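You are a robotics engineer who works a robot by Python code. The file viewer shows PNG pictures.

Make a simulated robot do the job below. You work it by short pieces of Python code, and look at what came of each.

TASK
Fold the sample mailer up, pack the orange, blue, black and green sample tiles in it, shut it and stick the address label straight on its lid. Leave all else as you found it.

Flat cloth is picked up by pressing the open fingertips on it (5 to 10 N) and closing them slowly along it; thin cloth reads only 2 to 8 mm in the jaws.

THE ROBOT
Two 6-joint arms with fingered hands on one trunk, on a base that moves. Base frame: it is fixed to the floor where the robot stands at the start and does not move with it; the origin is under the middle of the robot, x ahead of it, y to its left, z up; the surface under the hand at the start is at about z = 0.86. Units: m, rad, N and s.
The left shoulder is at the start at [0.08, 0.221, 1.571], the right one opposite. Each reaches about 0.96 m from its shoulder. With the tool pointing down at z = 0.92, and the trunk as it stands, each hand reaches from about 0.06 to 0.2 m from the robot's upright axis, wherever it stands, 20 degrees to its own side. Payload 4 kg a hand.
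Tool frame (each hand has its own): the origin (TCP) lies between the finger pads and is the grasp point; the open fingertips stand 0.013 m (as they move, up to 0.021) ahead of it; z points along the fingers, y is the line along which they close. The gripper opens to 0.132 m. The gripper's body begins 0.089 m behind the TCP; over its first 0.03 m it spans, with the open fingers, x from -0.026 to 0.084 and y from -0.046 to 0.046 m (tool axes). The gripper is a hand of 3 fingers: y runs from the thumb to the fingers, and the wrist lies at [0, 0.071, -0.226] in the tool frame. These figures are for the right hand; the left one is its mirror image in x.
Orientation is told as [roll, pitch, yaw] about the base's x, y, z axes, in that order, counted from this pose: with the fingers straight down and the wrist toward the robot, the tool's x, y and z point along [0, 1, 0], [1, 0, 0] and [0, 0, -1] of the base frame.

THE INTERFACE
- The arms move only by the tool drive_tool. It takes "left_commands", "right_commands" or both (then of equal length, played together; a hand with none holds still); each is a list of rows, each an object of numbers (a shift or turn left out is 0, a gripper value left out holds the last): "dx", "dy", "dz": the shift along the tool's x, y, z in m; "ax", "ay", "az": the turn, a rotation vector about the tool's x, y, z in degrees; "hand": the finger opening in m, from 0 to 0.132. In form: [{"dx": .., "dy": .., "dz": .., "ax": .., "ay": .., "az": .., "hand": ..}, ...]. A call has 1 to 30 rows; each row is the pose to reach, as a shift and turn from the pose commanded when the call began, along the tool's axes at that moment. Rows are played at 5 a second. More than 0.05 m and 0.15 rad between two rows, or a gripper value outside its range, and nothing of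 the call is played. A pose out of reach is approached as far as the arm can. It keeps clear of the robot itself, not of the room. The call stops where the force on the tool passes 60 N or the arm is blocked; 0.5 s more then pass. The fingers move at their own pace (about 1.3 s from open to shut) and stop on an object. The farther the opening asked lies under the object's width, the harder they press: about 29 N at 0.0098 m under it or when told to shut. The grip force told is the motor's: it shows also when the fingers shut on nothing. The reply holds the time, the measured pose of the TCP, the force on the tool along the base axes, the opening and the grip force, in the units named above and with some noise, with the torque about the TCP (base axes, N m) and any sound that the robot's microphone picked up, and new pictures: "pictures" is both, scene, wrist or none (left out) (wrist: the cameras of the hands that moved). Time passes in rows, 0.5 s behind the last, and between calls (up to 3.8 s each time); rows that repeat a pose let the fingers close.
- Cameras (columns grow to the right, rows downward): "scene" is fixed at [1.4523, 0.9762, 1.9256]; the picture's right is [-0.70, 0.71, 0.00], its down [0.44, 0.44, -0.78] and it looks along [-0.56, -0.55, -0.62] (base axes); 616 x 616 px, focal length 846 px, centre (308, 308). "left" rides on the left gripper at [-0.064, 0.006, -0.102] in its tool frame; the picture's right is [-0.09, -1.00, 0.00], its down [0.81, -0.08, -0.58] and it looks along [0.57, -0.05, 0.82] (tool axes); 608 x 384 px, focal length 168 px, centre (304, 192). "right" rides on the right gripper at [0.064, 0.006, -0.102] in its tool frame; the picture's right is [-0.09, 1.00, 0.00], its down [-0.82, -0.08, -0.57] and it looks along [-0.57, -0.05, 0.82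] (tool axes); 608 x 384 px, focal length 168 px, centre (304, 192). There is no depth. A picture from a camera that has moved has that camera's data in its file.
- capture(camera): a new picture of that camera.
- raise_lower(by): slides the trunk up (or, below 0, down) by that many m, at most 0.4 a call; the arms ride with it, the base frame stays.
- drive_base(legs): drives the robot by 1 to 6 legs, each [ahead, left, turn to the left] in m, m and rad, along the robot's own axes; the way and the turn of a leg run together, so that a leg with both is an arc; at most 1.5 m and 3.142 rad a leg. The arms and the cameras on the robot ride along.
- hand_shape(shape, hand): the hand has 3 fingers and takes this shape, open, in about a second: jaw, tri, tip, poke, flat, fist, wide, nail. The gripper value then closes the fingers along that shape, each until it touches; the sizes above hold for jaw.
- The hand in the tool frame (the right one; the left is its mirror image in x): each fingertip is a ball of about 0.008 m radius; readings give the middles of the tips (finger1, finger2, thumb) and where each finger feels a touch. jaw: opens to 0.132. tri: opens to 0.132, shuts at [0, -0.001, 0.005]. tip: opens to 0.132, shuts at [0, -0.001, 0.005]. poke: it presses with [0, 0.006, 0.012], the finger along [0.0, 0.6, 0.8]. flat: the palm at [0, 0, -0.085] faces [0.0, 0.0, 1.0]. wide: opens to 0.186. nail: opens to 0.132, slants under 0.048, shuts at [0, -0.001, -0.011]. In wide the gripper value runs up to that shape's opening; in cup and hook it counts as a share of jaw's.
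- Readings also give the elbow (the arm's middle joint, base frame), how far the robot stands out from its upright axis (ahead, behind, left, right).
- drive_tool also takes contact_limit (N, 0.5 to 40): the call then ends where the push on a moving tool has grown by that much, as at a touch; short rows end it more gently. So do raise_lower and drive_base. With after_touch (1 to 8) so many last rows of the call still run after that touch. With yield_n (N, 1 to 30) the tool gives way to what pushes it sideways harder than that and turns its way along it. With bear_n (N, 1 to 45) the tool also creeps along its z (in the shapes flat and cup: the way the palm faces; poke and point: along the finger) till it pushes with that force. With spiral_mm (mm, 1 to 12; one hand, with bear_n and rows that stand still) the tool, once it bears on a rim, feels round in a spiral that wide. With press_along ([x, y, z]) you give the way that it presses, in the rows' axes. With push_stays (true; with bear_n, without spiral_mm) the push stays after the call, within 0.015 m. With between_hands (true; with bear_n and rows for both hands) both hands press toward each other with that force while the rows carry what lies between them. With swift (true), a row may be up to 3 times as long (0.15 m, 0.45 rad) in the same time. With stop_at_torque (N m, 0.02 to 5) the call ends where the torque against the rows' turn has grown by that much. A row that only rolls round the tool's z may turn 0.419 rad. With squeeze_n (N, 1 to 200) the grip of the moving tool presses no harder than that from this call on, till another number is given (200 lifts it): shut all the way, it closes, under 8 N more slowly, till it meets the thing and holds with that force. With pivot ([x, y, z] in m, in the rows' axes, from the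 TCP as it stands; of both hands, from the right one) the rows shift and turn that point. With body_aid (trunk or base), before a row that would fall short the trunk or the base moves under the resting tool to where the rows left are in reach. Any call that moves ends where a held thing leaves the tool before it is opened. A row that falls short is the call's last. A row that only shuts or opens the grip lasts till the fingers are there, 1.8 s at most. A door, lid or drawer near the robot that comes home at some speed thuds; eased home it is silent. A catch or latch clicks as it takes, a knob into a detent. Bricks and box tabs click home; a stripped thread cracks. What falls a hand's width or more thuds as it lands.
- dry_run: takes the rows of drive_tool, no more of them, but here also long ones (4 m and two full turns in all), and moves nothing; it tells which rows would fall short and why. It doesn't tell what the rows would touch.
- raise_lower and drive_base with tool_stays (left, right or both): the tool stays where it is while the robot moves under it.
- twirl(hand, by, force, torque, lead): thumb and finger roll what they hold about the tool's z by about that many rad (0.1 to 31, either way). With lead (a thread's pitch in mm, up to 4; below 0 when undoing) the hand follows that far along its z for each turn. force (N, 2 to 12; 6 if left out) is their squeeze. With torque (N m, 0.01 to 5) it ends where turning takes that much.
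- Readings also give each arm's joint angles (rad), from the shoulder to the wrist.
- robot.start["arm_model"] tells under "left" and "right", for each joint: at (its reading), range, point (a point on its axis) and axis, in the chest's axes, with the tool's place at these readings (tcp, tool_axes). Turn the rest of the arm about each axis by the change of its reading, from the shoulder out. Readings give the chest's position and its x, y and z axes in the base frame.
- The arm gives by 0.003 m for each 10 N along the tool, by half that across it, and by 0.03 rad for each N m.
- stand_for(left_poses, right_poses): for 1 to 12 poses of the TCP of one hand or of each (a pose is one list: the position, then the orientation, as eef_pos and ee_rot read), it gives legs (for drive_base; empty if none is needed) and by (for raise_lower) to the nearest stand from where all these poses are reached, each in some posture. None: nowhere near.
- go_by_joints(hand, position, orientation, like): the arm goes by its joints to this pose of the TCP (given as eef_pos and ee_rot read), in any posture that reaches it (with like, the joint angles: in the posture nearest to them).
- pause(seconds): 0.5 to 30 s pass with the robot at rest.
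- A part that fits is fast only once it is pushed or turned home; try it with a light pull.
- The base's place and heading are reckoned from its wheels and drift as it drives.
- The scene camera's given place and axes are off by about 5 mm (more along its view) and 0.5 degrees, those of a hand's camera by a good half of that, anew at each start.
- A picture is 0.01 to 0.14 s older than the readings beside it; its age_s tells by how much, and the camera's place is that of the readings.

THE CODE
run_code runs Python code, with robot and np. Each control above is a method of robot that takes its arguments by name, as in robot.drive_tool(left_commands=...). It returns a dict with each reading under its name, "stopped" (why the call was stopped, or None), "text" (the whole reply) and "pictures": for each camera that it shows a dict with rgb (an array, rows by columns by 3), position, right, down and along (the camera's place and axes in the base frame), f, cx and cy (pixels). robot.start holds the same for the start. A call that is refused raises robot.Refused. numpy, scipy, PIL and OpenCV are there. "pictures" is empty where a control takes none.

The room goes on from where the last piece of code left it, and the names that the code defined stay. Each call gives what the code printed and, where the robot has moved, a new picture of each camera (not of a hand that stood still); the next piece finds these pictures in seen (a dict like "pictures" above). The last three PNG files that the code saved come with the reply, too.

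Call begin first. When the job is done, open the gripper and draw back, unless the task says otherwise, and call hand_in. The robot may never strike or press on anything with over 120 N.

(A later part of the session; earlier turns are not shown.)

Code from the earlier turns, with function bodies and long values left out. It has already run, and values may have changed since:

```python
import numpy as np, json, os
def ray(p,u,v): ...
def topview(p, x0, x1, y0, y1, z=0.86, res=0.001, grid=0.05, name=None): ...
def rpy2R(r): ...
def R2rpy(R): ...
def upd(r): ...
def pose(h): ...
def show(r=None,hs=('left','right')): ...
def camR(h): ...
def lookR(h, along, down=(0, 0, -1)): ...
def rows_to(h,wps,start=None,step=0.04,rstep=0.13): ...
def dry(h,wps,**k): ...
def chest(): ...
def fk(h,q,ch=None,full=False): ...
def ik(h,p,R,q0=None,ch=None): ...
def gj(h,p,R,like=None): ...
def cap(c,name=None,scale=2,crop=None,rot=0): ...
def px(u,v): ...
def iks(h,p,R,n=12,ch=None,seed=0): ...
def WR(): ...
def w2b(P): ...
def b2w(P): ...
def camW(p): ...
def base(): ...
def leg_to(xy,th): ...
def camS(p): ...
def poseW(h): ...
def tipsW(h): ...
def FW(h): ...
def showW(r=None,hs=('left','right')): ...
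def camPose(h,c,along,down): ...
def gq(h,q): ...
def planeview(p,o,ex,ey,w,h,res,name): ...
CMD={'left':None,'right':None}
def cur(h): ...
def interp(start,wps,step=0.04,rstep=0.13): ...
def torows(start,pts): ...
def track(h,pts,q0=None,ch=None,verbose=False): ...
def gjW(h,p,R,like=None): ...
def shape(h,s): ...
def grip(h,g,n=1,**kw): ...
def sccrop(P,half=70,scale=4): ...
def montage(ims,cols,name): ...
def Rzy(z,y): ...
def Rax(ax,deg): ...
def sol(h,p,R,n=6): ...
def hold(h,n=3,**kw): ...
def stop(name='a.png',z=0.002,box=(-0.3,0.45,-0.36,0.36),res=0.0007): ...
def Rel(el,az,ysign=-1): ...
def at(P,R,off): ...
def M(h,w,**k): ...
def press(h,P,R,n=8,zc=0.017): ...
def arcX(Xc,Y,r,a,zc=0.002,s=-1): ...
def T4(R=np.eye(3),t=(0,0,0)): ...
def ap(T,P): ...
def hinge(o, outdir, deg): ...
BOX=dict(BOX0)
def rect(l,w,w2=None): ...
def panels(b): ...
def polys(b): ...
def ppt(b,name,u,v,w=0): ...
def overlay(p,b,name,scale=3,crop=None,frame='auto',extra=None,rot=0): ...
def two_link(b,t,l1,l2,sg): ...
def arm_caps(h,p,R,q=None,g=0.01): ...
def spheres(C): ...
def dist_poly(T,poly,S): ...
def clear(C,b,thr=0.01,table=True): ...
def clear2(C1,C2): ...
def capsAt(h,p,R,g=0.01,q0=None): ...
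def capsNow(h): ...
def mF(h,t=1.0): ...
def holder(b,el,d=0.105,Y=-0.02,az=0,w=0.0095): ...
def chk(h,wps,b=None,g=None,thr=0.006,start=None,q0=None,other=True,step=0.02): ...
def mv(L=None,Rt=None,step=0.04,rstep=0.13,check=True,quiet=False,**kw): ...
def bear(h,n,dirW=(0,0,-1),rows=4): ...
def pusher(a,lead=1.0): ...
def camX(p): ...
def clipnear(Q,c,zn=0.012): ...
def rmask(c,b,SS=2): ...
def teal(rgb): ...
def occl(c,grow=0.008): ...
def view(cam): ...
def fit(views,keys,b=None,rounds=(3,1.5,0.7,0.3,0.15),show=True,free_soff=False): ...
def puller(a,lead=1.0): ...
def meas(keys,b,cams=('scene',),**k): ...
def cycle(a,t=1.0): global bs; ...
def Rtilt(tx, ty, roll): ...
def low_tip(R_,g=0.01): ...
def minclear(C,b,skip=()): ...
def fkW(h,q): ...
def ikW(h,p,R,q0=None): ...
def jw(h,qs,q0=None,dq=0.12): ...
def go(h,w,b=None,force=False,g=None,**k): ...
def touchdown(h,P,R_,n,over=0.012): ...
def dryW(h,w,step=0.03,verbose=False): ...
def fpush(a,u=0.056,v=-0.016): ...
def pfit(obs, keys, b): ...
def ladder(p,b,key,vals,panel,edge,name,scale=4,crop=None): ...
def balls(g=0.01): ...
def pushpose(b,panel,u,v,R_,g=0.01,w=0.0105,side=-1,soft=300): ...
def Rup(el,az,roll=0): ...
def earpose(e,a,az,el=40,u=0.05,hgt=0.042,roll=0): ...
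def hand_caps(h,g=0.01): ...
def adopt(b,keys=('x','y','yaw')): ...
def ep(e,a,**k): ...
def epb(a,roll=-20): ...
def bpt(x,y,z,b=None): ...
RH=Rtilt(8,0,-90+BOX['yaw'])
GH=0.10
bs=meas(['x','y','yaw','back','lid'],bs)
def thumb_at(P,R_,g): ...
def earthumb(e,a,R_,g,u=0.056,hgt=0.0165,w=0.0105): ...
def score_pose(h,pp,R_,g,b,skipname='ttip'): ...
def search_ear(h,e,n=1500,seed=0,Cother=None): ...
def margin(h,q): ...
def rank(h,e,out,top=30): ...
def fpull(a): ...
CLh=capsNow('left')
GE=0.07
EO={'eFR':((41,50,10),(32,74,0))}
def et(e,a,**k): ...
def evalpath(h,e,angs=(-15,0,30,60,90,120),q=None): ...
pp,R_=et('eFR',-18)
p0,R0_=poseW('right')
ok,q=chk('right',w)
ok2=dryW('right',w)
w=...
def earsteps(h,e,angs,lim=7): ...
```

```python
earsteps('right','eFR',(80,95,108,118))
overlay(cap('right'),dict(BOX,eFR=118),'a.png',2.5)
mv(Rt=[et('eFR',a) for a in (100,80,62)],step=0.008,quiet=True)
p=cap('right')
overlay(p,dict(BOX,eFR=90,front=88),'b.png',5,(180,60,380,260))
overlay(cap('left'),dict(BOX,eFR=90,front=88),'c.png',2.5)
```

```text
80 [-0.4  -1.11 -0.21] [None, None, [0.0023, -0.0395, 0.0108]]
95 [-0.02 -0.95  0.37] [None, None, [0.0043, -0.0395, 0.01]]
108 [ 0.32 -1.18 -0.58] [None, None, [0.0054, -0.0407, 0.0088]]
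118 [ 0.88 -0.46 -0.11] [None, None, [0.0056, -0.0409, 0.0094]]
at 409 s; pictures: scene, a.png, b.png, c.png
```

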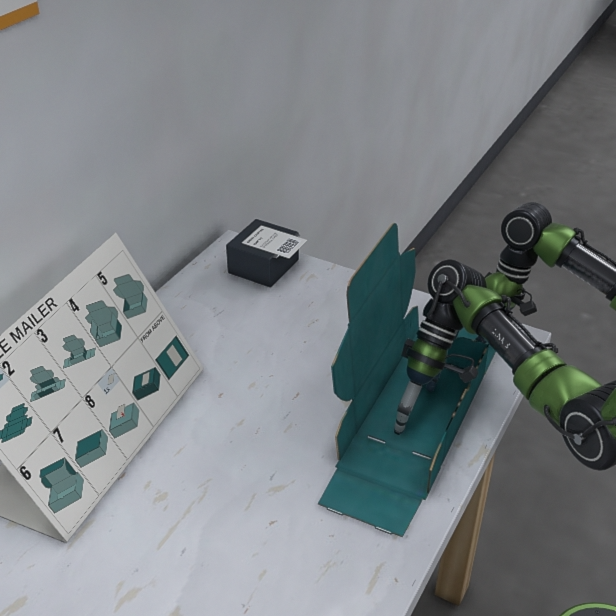

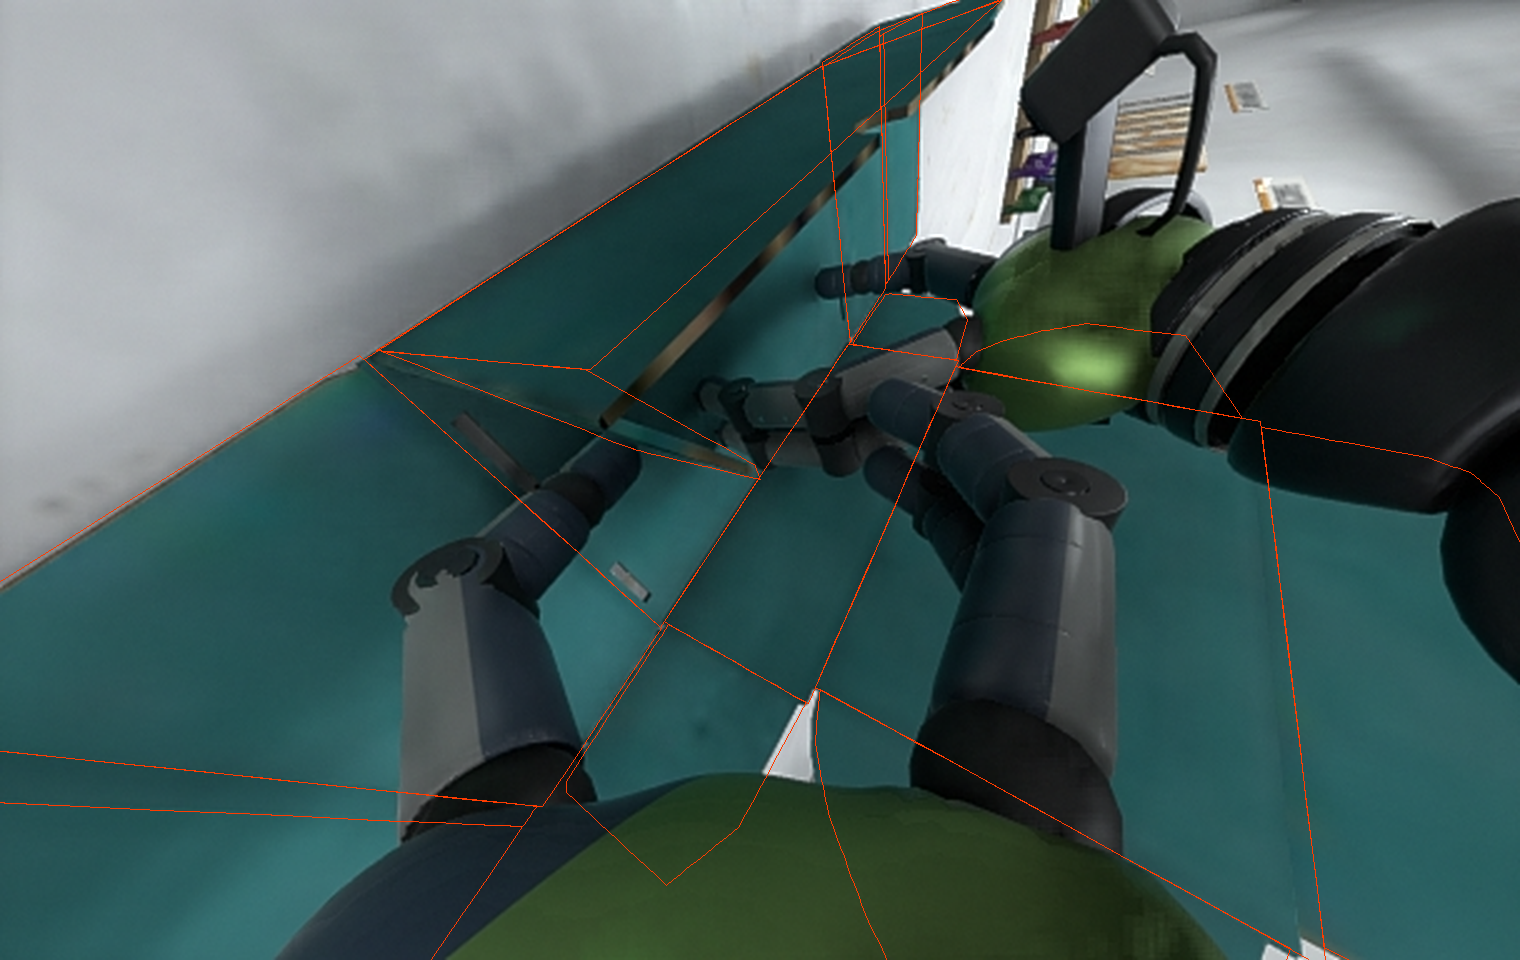

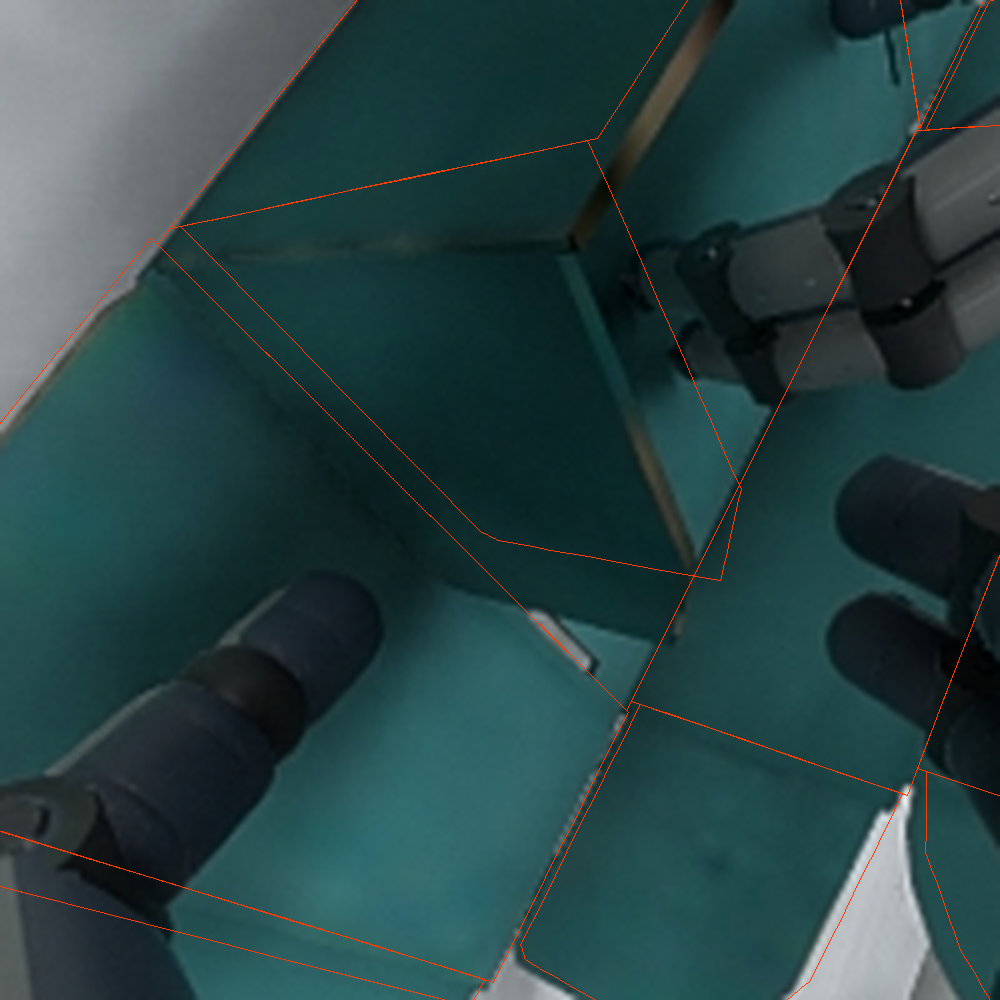

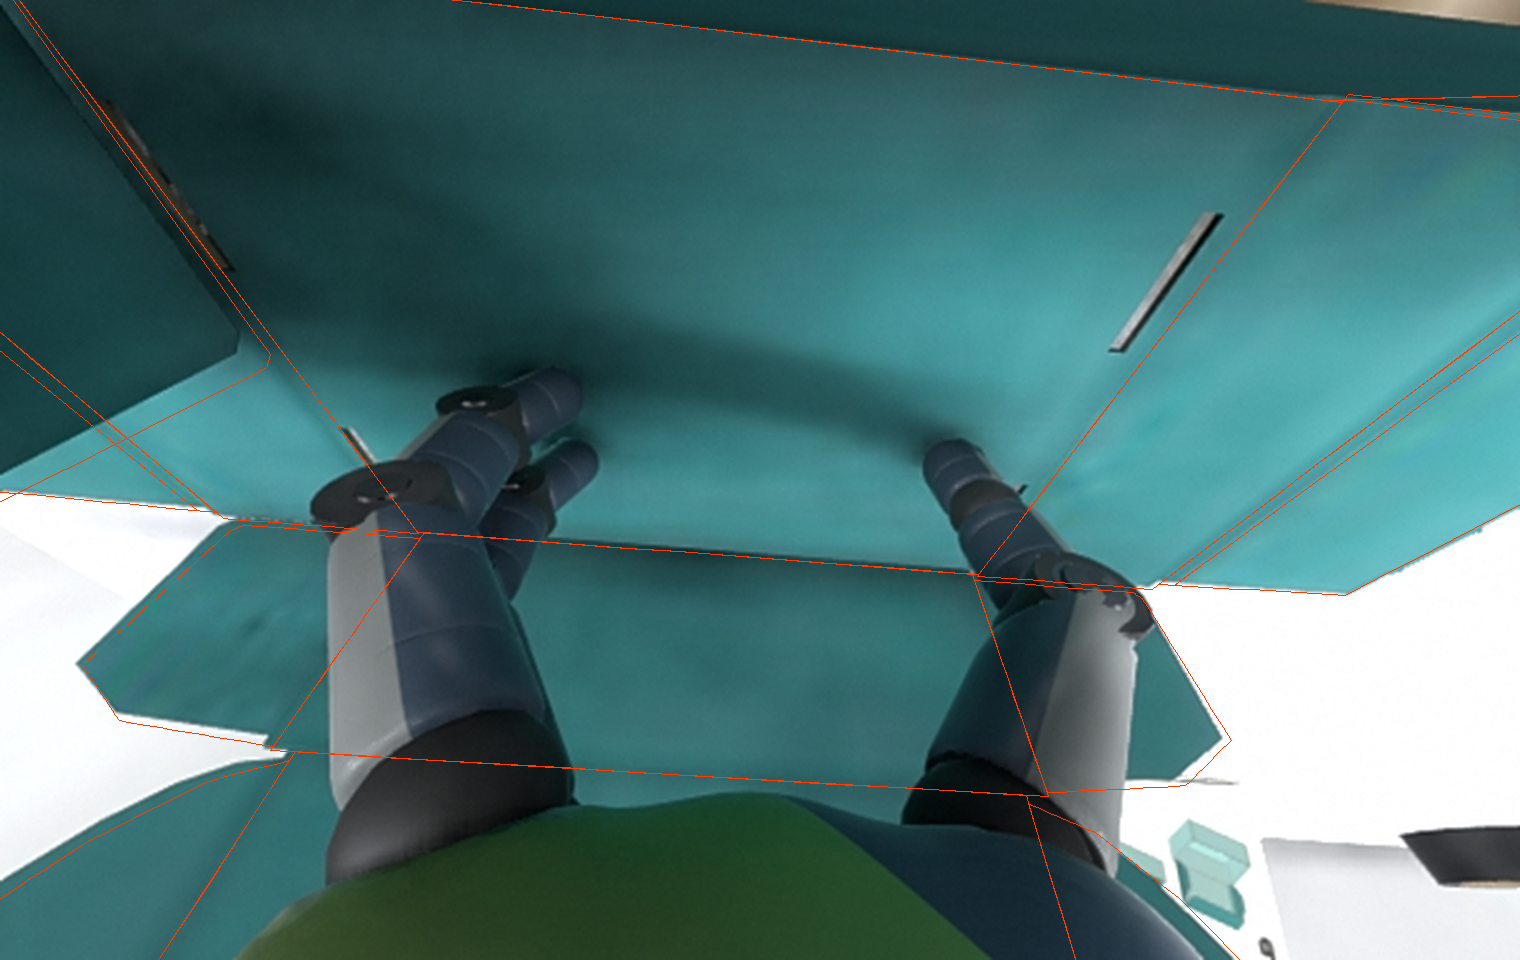

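```python
BOX.update(eFR=86,front=88)
def search_ear(h,e,n=2500,seed=0,azr=(60,125),rr=(-100,60)):
    rng=np.random.default_rng(seed); sg=1 if h=='right' else -1; out=[]
    for i in range(n):
        g=rng.choice([0.03,0.05,0.07])
        v0=np.array([rng.uniform(25,55),sg*rng.uniform(*azr),sg*rng.uniform(*rr)]); v1=v0+np.array([rng.uniform(-15,15),rng.uniform(-45,45),rng.uniform(-45,45)])
        m=(9,)
        for a in (0,120,40,80):
            v=v0+(v1-v0)*a/120; R_=Rup(v[0],v[1]+BOX['yaw'],v[2]); pp,_=earthumb(e,a,R_,g)
            m=min(m,score_pose(h,pp,R_,g,dict(BOX,**{e:a})))
            if m[0]<0.004: break
        if m[0]>=0.004: out.append((m,g,v0,v1))
    out.sort(key=lambda o:-o[0][0]); return out
o=search_ear('right','eBR'); print(len(o)); rB=rank('right','eBR',o,60)
```

```text
14
((0.008, 'eFR', 'ftip'), np.float64(0.05), array([ 43., 112., -30.]), array([ 30.,  71., -18.]), np.float64(0.46), 0.022, array([ 0.12,  0.56,  0.  ,  1.04,  0.33, -1.43, -2.54]), array([ 0.04,  0.14,  0.  ,  1.61,  0.3 , -1.47, -1.53]))
((0.007, 'eFR', 'ftip'), np.float64(0.07), array([ 38., 120., -38.]), array([ 38.,  87., -23.]), np.float64(0.18), 0.014, array([ 0.16,  0.62,  0.  ,  0.91,  0.5 , -1.44, -2.82]), array([-0.  ,  0.22,  0.  ,  1.58,  0.25, -1.54, -1.82]))
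((0.007, 'eFR', 'ftip'), np.float64(0.07), array([ 33., 111., -44.]), array([ 44.,  77., -11.]), np.float64(0.19), 0.002, array([ 0.21,  0.57,  0.  ,  0.95,  0.62, -1.4 , -2.81]), array([-0.07,  0.25,  0.  ,  1.58,  0.09, -1.69, -1.46]))
((0.006, 'eBR', 'tmid'), np.float64(0.07), array([ 41., 109., -24.]), array([54., 77.,  6.]), np.float64(0.11), -0.008, array([ 0.12,  0.55,  0.  ,  1.08,  0.3 , -1.49, -2.39]), array([-0.15,  0.38,  0.  ,  1.43, -0.05, -1.9 , -1.19]))
((0.006, 'eFR', 'tmid'), np.float64(0.05), array([ 28., 110., -29.]), array([37., 66., -6.]), np.float64(0.36), 0.017, array([ 0.2 ,  0.71,  0.  ,  0.68,  0.55, -1.4 , -2.61]), array([-0.02,  0.2 ,  0.  ,  1.6 ,  0.19, -1.64, -1.25]))
((0.006, 'eBR', 'tmid'), np.float64(0.07), array([ 31., 105., -27.]), array([17., 87., 11.]), np.float64(0.25), 0.044, array([ 0.19,  0.59,  0.  ,  0.95,  0.48, -1.46, -2.43]), array([ 0.13,  0.43,  0.  ,  1.13,  0.56, -1.76, -1.55]))
((0.005, 'dustR', 'fprox'), np.float64(0.07), array([ 30., 117., -16.]), array([ 24.,  79., -10.]), np.float64(0.35), 0.03, array([ 0.15,  0.82,  0.  ,  0.53,  0.4 , -1.47, -2.5 ]), array([ 0.09,  0.23,  0.  ,  1.49,  0.45, -1.57, -1.61]))
((0.005, 'eBR', 'tmid'), np.float64(0.05), array([ 34.,  95., -41.]), array([23., 77.,  4.]), np.float64(0.34), 0.036, array([ 0.2 ,  0.44,  0.  ,  1.16,  0.51, -1.32, -2.47]), array([ 0.11,  0.28,  0.  ,  1.38,  0.48, -1.67, -1.41]))
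((0.004, 'dustR', 'boxy'), np.float64(0.07), array([ 35., 114., -27.]), array([49., 97., -4.]), np.float64(0.24), -0.001, array([ 0.16,  0.63,  0.  ,  0.91,  0.42, -1.48, -2.55]), array([-0.1 ,  0.37,  0.  ,  1.44,  0.03, -1.76, -1.69]))
((0.004, 'eBR', 'tmid'), np.float64(0.07), array([ 28., 100., -30.]), array([42., 66., -5.]), np.float64(0.28), 0.011, array([ 0.21,  0.53,  0.  ,  1.01,  0.54, -1.43, -2.39]), array([-0.07,  0.23,  0.  ,  1.6 ,  0.11, -1.72, -1.18]))
((0.004, 'eBR', 'tmid'), np.float64(0.07), array([ 27.,  97., -46.]), array([ 14.,  92., -20.]), np.float64(0.37), 0.044, array([ 0.25,  0.46,  0.  ,  1.08,  0.71, -1.32, -2.63]), array([ 0.17,  0.3 ,  0.  ,  1.28,  0.68, -1.52, -2.03]))
at 409 s; pictures: none, as the robot has not moved
```

```python
EO['eBR']=((37,113,-33),(30,84,-6))
evalpath('right','eBR',q=[0.12,0.56,0,1.04,0.33,-1.43,-2.5])
pp,R_=et('eBR',-14)
p0,R0_=poseW('right')
w=[(p0+[-0.005,-0.07,0.02],None),([-0.04,-0.27,0.075],Rup(35,90,-10)),(pp+[0.012,-0.11,0.02],R_),(pp+[0.012,-0.04,0.005],R_),(pp,R_)]
ok,q=chk('right',w); ok2=dryW('right',w)
```

```text
-15 [ 0.15  0.64  0.    0.89  0.45 -1.41 -2.63] 0.0 (0.014, 'dustR', 'fprox') (0.074, 'dustR', 'wrist') ('ftip', 'fmid', 0.1)
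0 [ 0.16  0.58  0.    0.98  0.45 -1.45 -2.62] 0.0 (0.008, 'eBR', 'tmid') (0.08, 'dustR', 'wrist') ('ftip', 'fmid', 0.102)
30 [ 0.17  0.46  0.    1.19  0.4  -1.54 -2.37] 0.0 (0.014, 'eBR', 'tmid') (0.083, 'dustR', 'wrist') ('ftip', 'fmid', 0.093)
60 [ 0.15  0.37  0.    1.35  0.37 -1.61 -2.12] 0.0 (0.009, 'eFR', 'ftip') (0.081, 'dustR', 'wrist') ('ftip', 'fprox', 0.074)
90 [ 0.1   0.31  0.    1.44  0.35 -1.65 -1.85] 0.0 (0.015, 'oR', 'tmid') (0.073, 'dustR', 'wrist') ('ftip', 'fprox', 0.049)
120 [ 0.05  0.29  0.    1.45  0.35 -1.67 -1.59] 0.0 (0.014, 'base', 'tmid') (0.059, 'dustR', 'wrist') ('ftip', 'fprox', 0.023)
right ikerr 0.0 jump 0.13 qend [ 0.15  0.63  0.    0.9   0.45 -1.41 -2.63] hits {} other ('fprox', 'wrist', 0.086)
every row is in reach
at 409 s; pictures: scene
```

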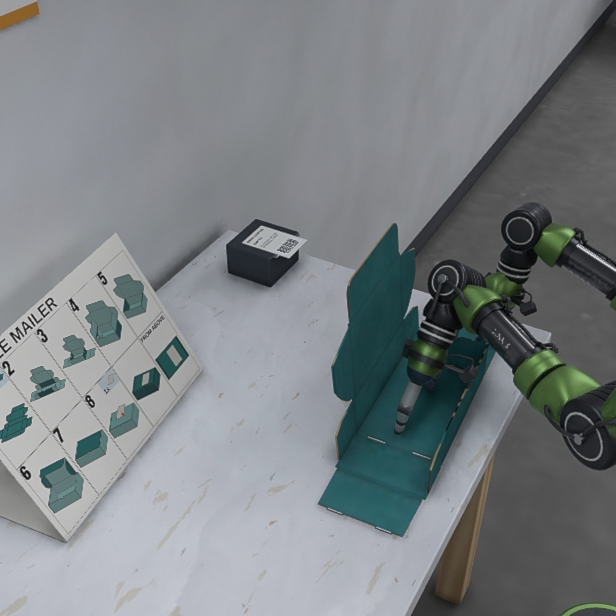

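```python
pp,R_=et('eBR',-22)
w=[(p0+[-0.005,-0.07,0.02],None),([-0.04,-0.27,0.075],Rup(35,90,-10)),(pp+[0.008,-0.11,0.02],R_),(pp+[0.008,-0.04,0.005],R_),(pp,R_)]
go('right',w,step=0.025)
if earsteps('right','eBR',(-8,5,15,24,32,40,50,65,80,95,108,116)):
    overlay(cap('left'),dict(BOX,eBR=116),'a.png',2.5)
    mv(Rt=[et('eBR',a) for a in (100,80,62)],step=0.008,quiet=True)
overlay(cap('right'),dict(BOX,eBR=90),'b.png',2.5)
overlay(cap('left'),dict(BOX,eBR=90),'c.png',2.5)
```

```text
right ikerr 0.0 jump 0.13 qend [ 0.14  0.66  0.    0.85  0.46 -1.39 -2.63] hits {} other ('fprox', 'wrist', 0.086)
{'left_still pressing with': 35, 'left_touch': [[-0.0158, 0.0619, 0.0132], None, [-0.0052, -0.0676, 0.0122]]}
right pW [ 0.0168 -0.1409  0.0469] y [-0.71  0.2   0.68] z [-0.37  0.71 -0.6 ] F [-0.5  0.  -1.1] gap 0.0691 gf 0.0 q [ 0.14  0.63  0.    0.9   0.45 -1.42 -2.62]
-8 [-0.46  0.11 -0.2 ] None
5 [0.39 0.28 0.57] [None, None, [0.0032, -0.0377, 0.0072]]
15 [ 1.1  -0.27  0.33] [None, None, [0.0037, -0.0381, 0.0074]]
24 [ 1.42 -0.39  0.03] [None, None, [0.0027, -0.038, 0.0087]]
32 [ 1.26 -0.43  0.  ] [None, None, [0.0031, -0.0384, 0.0088]]
40 [ 0.86 -0.48 -0.67] [None, None, [0.0014, -0.0384, 0.0096]]
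50 [ 0.73 -0.57  0.17] [None, None, [0.0024, -0.0391, 0.0097]]
65 [ 0.49 -0.85 -0.62] [None, None, [0.0002, -0.0397, 0.0096]]
80 [ 0.04 -0.85 -0.23] [None, None, [-0.0007, -0.04, 0.0109]]
95 [ 0.18 -0.76 -0.44] [None, None, [-0.0018, -0.0397, 0.0118]]
108 [ 0.21 -1.16 -0.43] [None, None, [-0.0033, -0.0427, 0.0121]]
116 [-0.3  -1.06 -0.14] [None, None, [-0.005, -0.045, 0.013]]
at 435 s; pictures: scene, right, a.png, b.png, c.png
```

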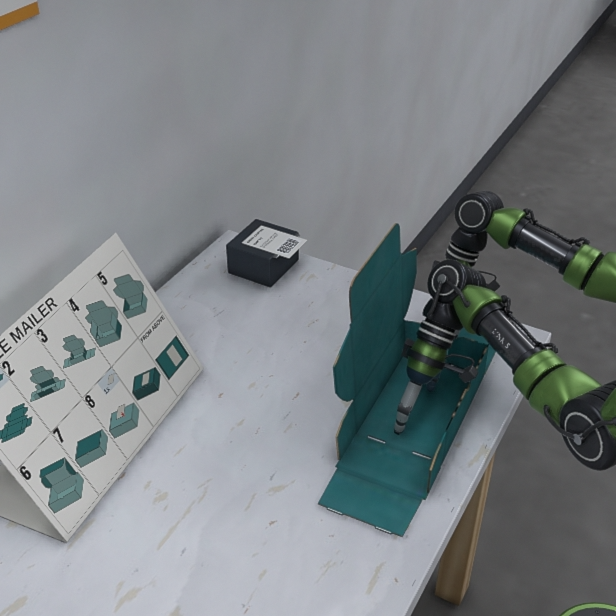

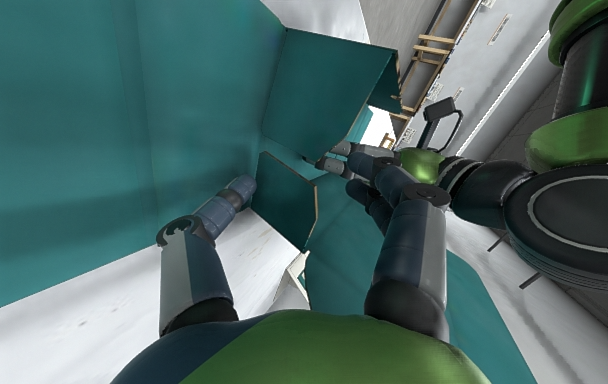

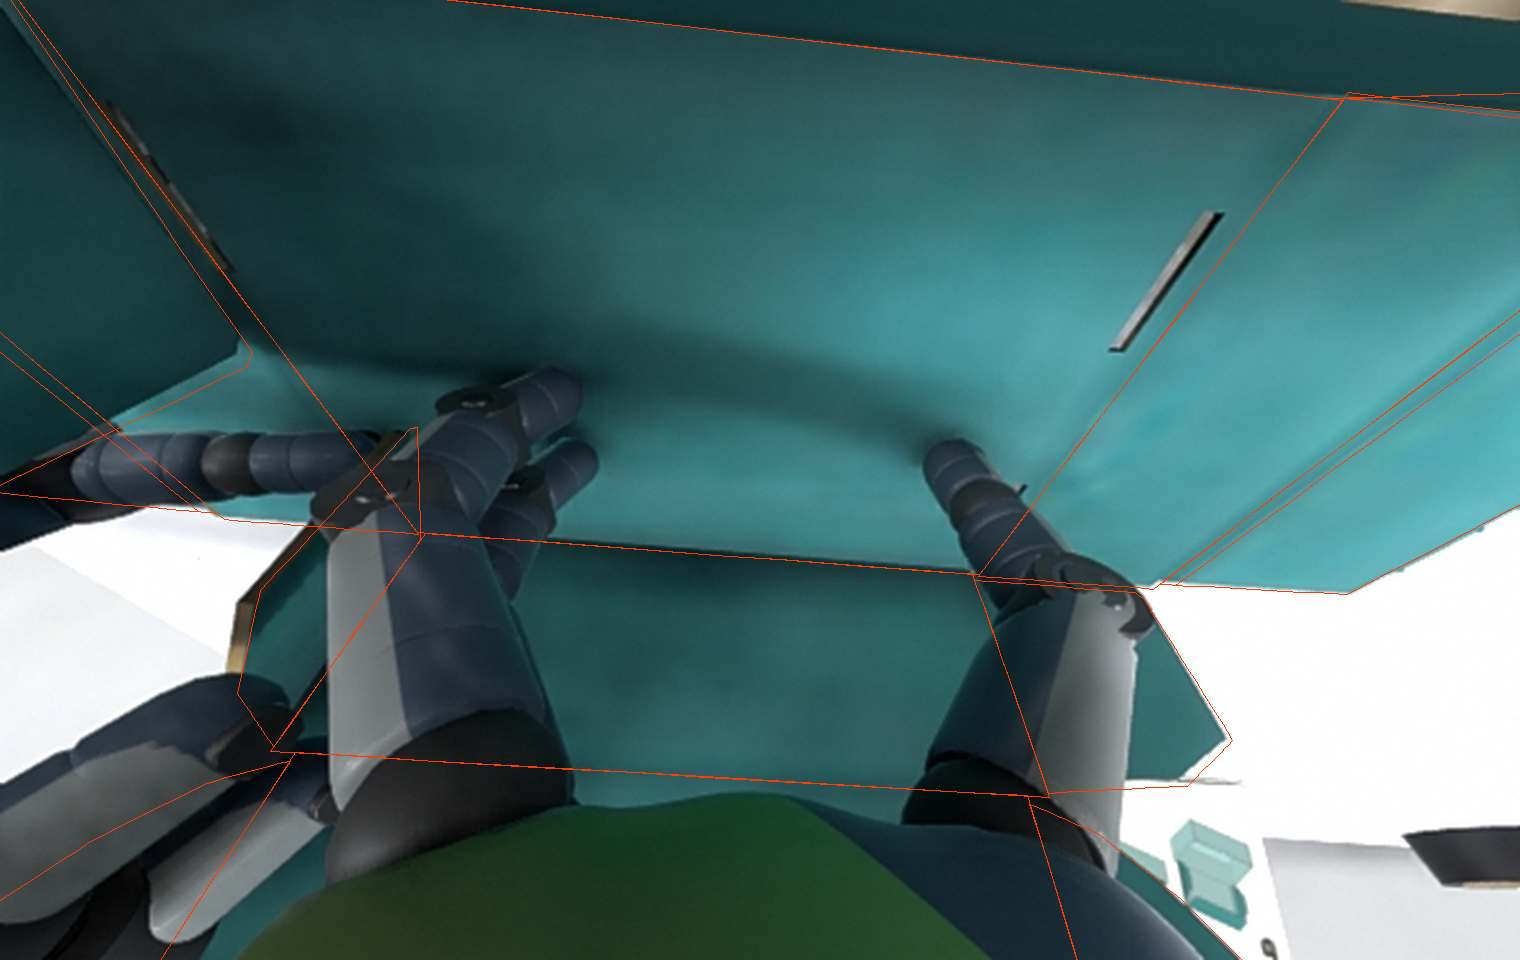

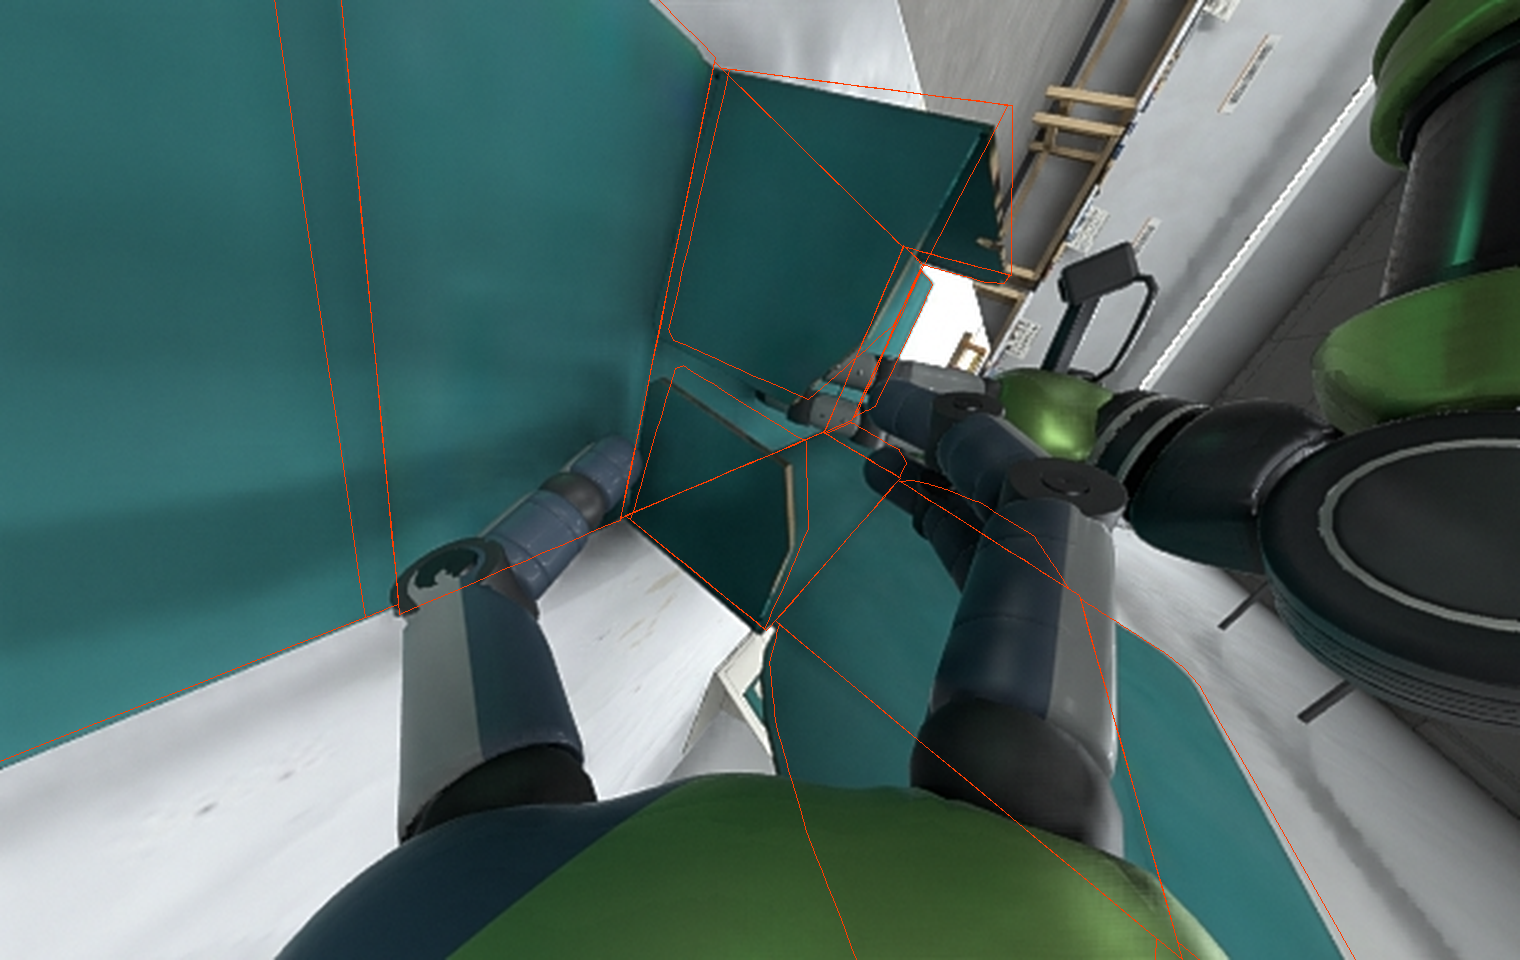

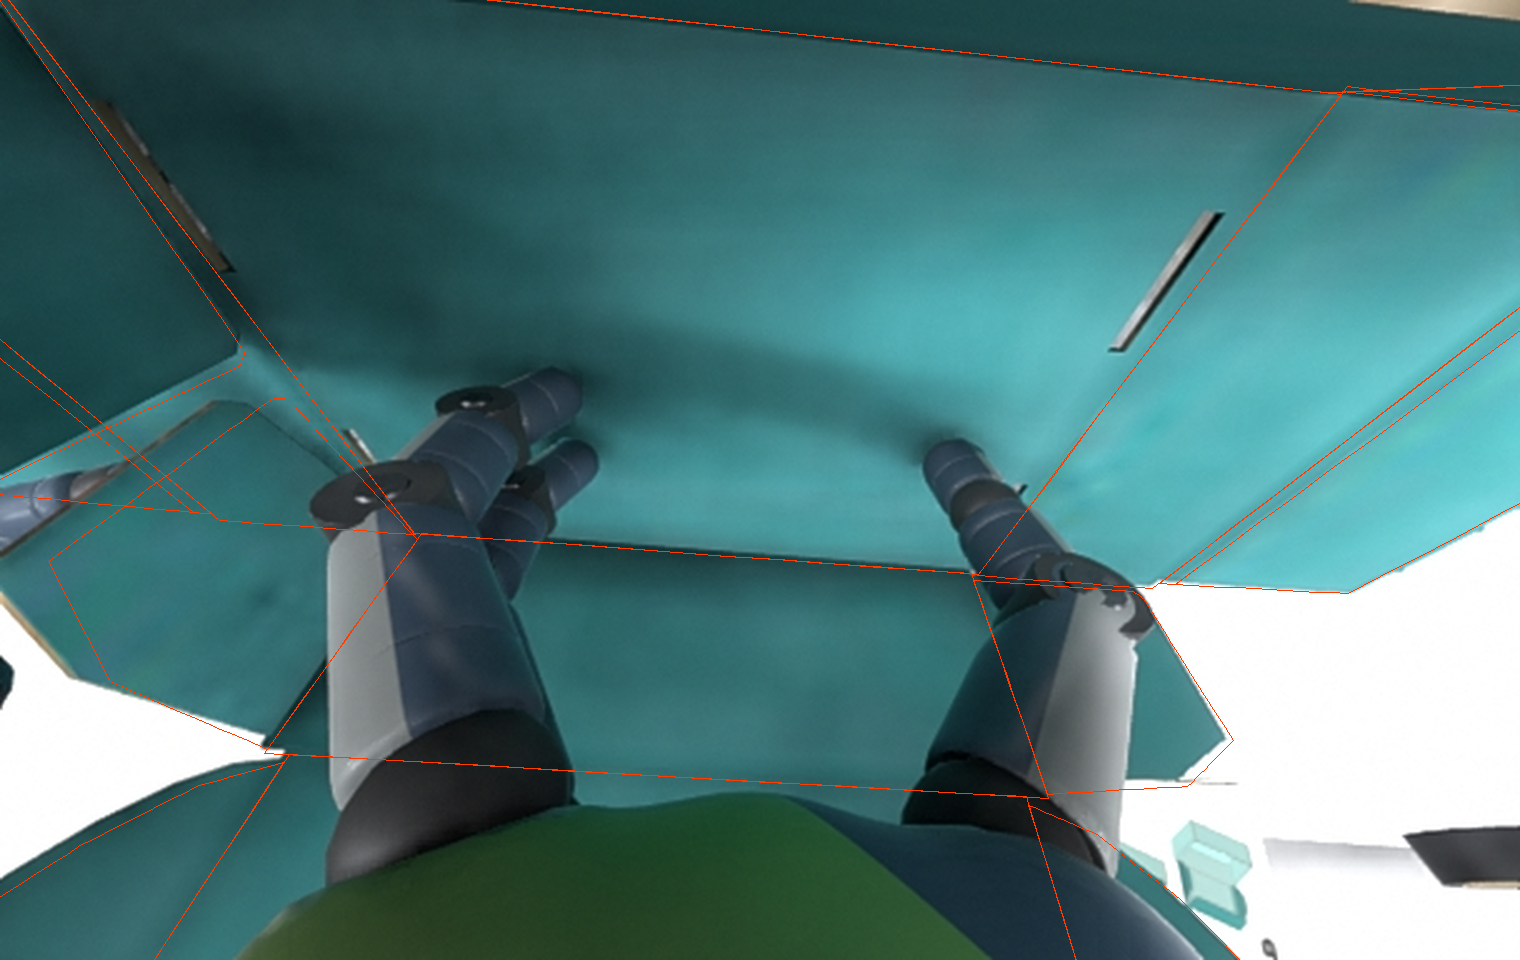

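```python
mv(Rt=[et('eBR',a) for a in (80,95,108,118,125)],step=0.006,quiet=True); print(mF('right',0.6))
mv(Rt=[et('eBR',a) for a in (100,80,62)],step=0.008,quiet=True)
ladder(cap('left'),BOX,'eBR',(80,85,90,95),'eBR',[(0.0725,0.006),(0.0725,0.058)],'a.png',5,(0,100,200,320))
```

```text
(array([-0.27, -0.74, -0.37]), [None, None, [-0.0048, -0.0474, 0.0139]])
at 442 s; pictures: scene, a.png
```

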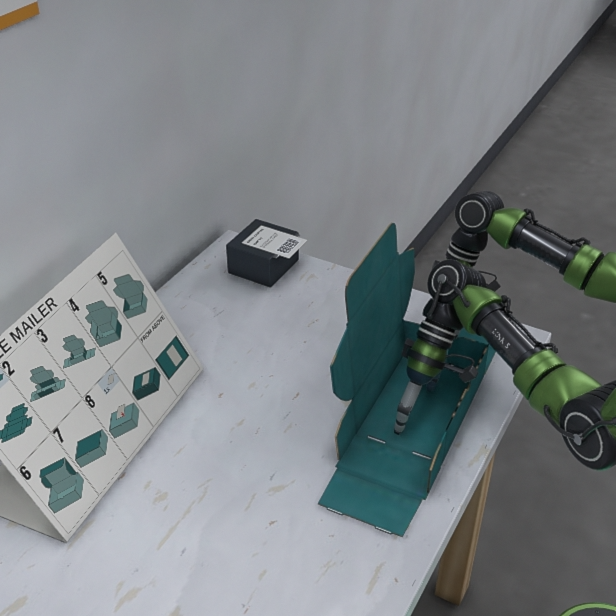

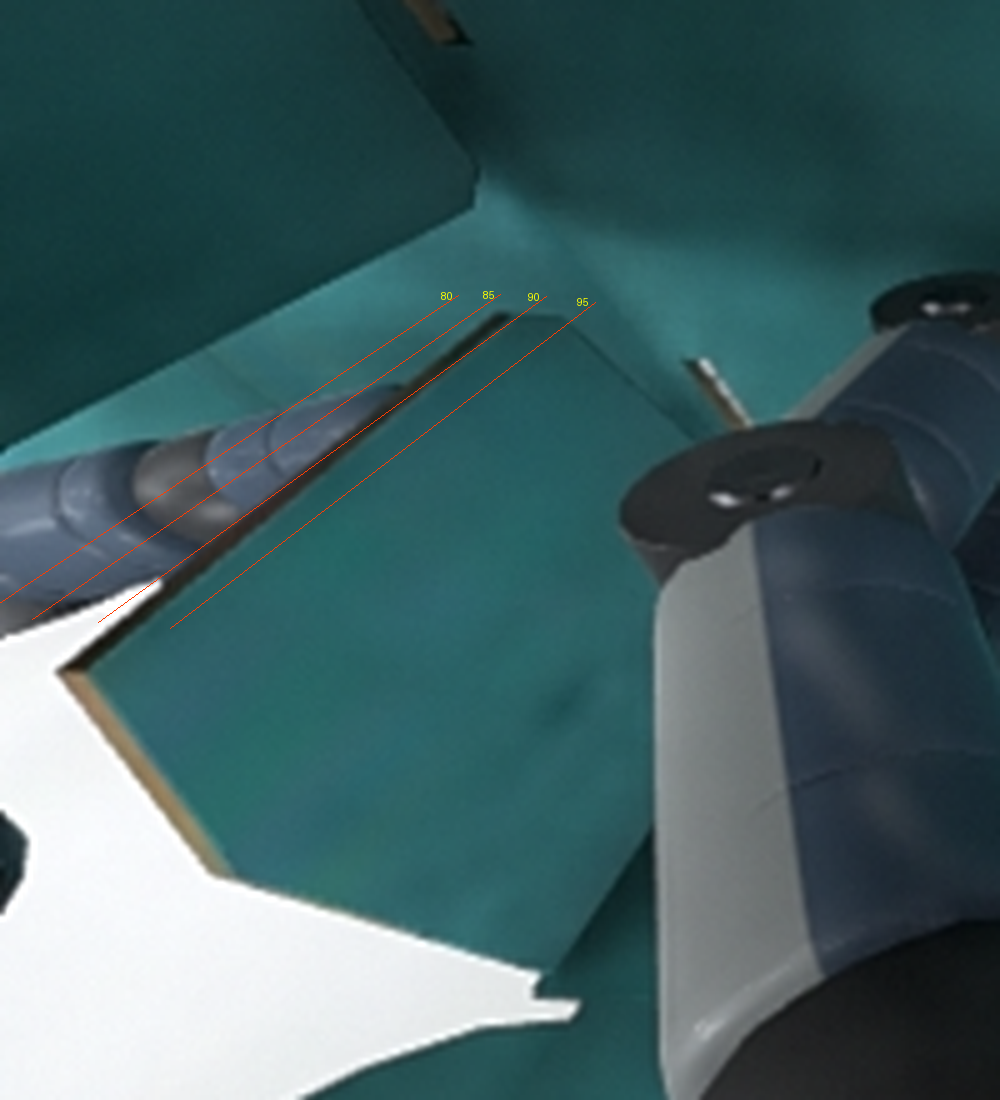

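```python
BOX.update(eBR=89,back=84)
p0,R0_=poseW('right')
go('right',[(p0+[0.0,-0.07,0.03],None),([-0.08,-0.27,0.12],Rup(30,80),0.01)],step=0.03)
p0,R0_=poseW('left'); CMD['left']=None
w=[(p0+[0,0,0.008],RH),(p0+[-0.005,0.0,0.02],RH,0.02),(p0+[-0.005,0.04,0.07],Rtilt(14,15,-90)),([-0.07,0.16,0.10],Rup(45,-75)),([-0.10,0.25,0.10],Rup(35,-70))]
ok,q=chk('left',w); ok2=dryW('left',w)
if ok and ok2:
    mv(L=w[:1],step=0.004,quiet=True); mv(L=w[1:],step=0.025)
vs=view('scene'); bs=fit([vs],['x','y','yaw','back','lid',{'back':1,'lid':-1.5}],dict(bs,eBR=89,eFR=86,front=90))
overlay(vs['p'],bs,'a.png',3.5,(300,200,600,560))
```

```text
right ikerr 0.0 jump 0.07 qend [ 0.47  0.3   0.    1.61  0.36 -1.99 -1.72] hits {} other ('fmid', 'wrist', 0.09)
{'left_still pressing with': 35, 'left_touch': [[-0.0157, 0.0621, 0.0125], None, [-0.005, -0.0667, 0.0121]]}
right pW [-0.0827 -0.2686  0.1195] y [0.09 0.5  0.86] z [ 0.14  0.85 -0.5 ] F [-0.2  0.1  0.2] gap 0.0084 gf 0.0 q [ 0.48  0.3   0.    1.62  0.36 -2.   -1.73]
left ikerr 0.0 jump 0.12 qend [ 0.36  0.16  0.    1.78  0.28 -1.94 -1.5 ] hits {} other ('wrist', 'fmid', 0.177)
every row is in reach
STOPPED: stopped in row 4 (left hand): the held thing left the tool; the commanded pose is now the measured one
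left pW [-0.0688  0.0384  0.0322] y [ 0.03 -1.    0.06] z [ 0.15 -0.05 -0.99] F [ 1. -1.  0.] gap 0.0245 gf 27.9 q [-0.53  0.35  0.    1.44 -0.66 -1.96 -1.17]
cost 672 -> 430 {'x': -0.0656, 'y': 0.004, 'yaw': 4.8, 'back': 85.6, 'lid': -2.6}
at 445 s; pictures: scene, right, left, a.png
```

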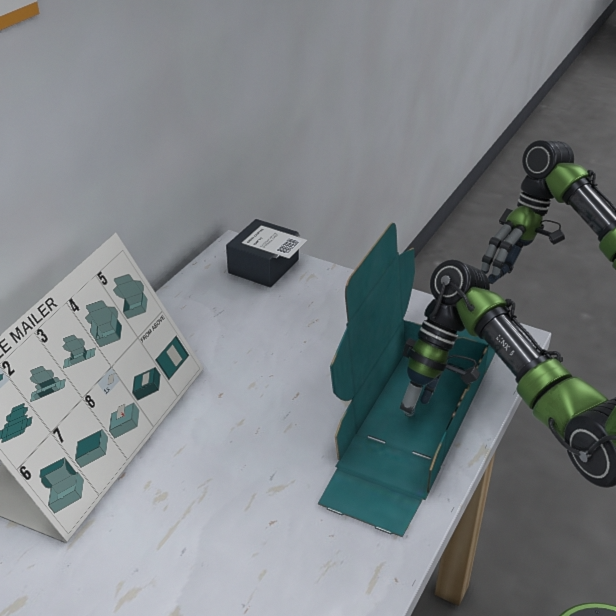

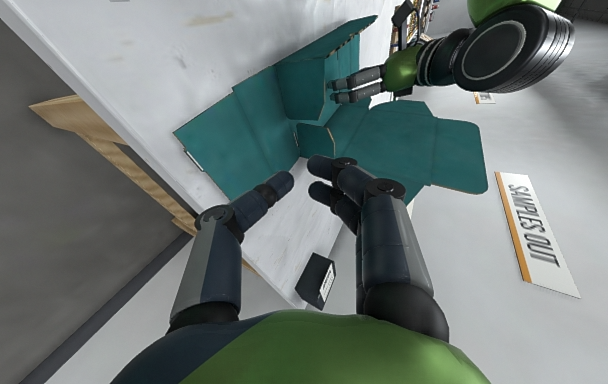

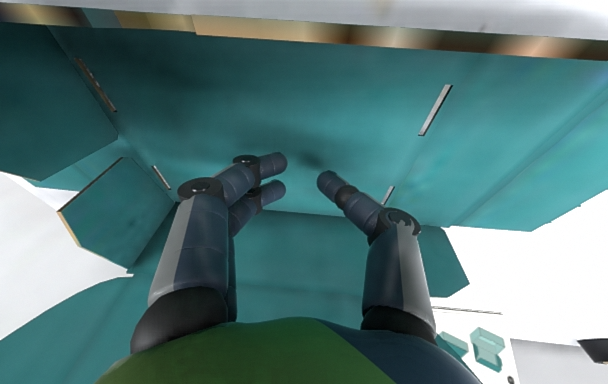

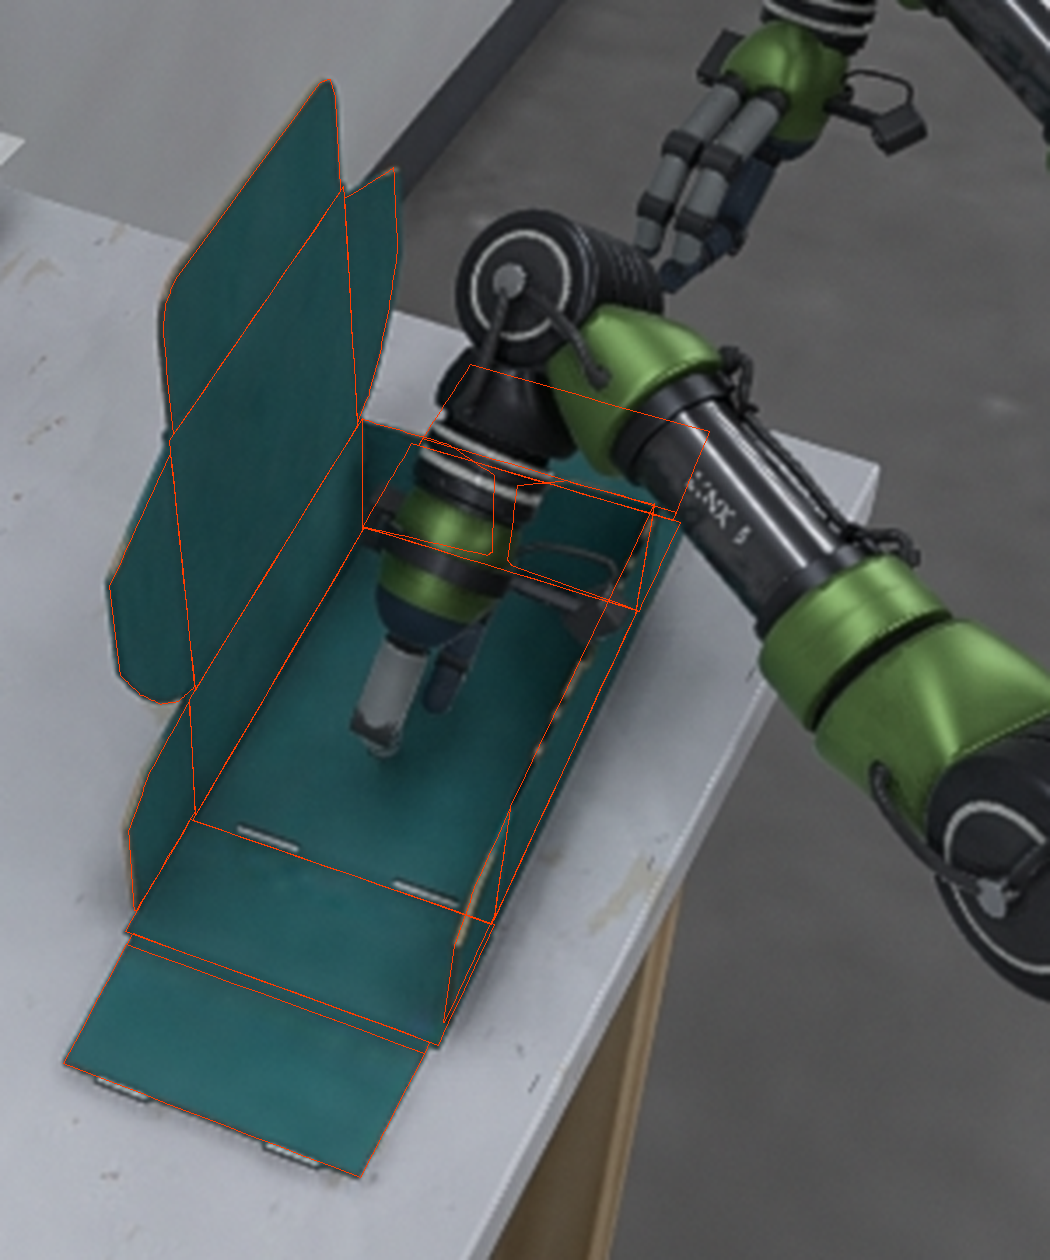

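```python
adopt(bs); BOX.update(back=86,lid=-2.5,front=89)
grip('left',0.03,3); CMD['left']=None
p0,R0_=poseW('left')
go('left',[(p0+[-0.003,0.03,0.05],Rtilt(14,15,-90)),([-0.07,0.16,0.10],Rup(45,-75)),([-0.10,0.25,0.10],Rup(35,-70),GE)],step=0.025)
RHR=Rtilt(8,0,90+BOX['yaw']); PHR=bpt(0.008,-0.02,0.0165)
w=[([-0.07,-0.17,0.125],Rup(42,75)),([-0.065,-0.06,0.11],Rtilt(16,-22,92)),(PHR+[0,-0.01,0.04],Rtilt(10,-6,94)),(PHR+[0,0,0.018],RHR,GH)]
ok,q=chk('right',w); ok2=dryW('right',w)
```

```text
left ikerr 0.0 jump 0.12 qend [ 0.36  0.15  0.    1.8   0.28 -1.94 -1.5 ] hits {} other ('wrist', 'fmid', 0.232)
left pW [-0.0989  0.2491  0.0989] y [ 0.19 -0.54  0.82] z [ 0.28 -0.77 -0.57] F [ 0.1 -0.7 -0.1] gap 0.0692 gf 0.1 q [ 0.36  0.14  0.    1.81  0.29 -1.94 -1.49]
right ikerr 0.0046 jump 0.1 qend [-0.53  0.39  0.    1.37 -0.73 -1.92 -1.26] hits {} other ('wrist', 'ftip', 0.135)
right hand would fall short: row 3, 4 (row 3: joint 5 at its end (1 is at the shoulder); short by 0.008 m and 0.017 rad; another posture of the arm reaches the last pose; with body_aid the robot looks
at 450 s; pictures: scene, left
```

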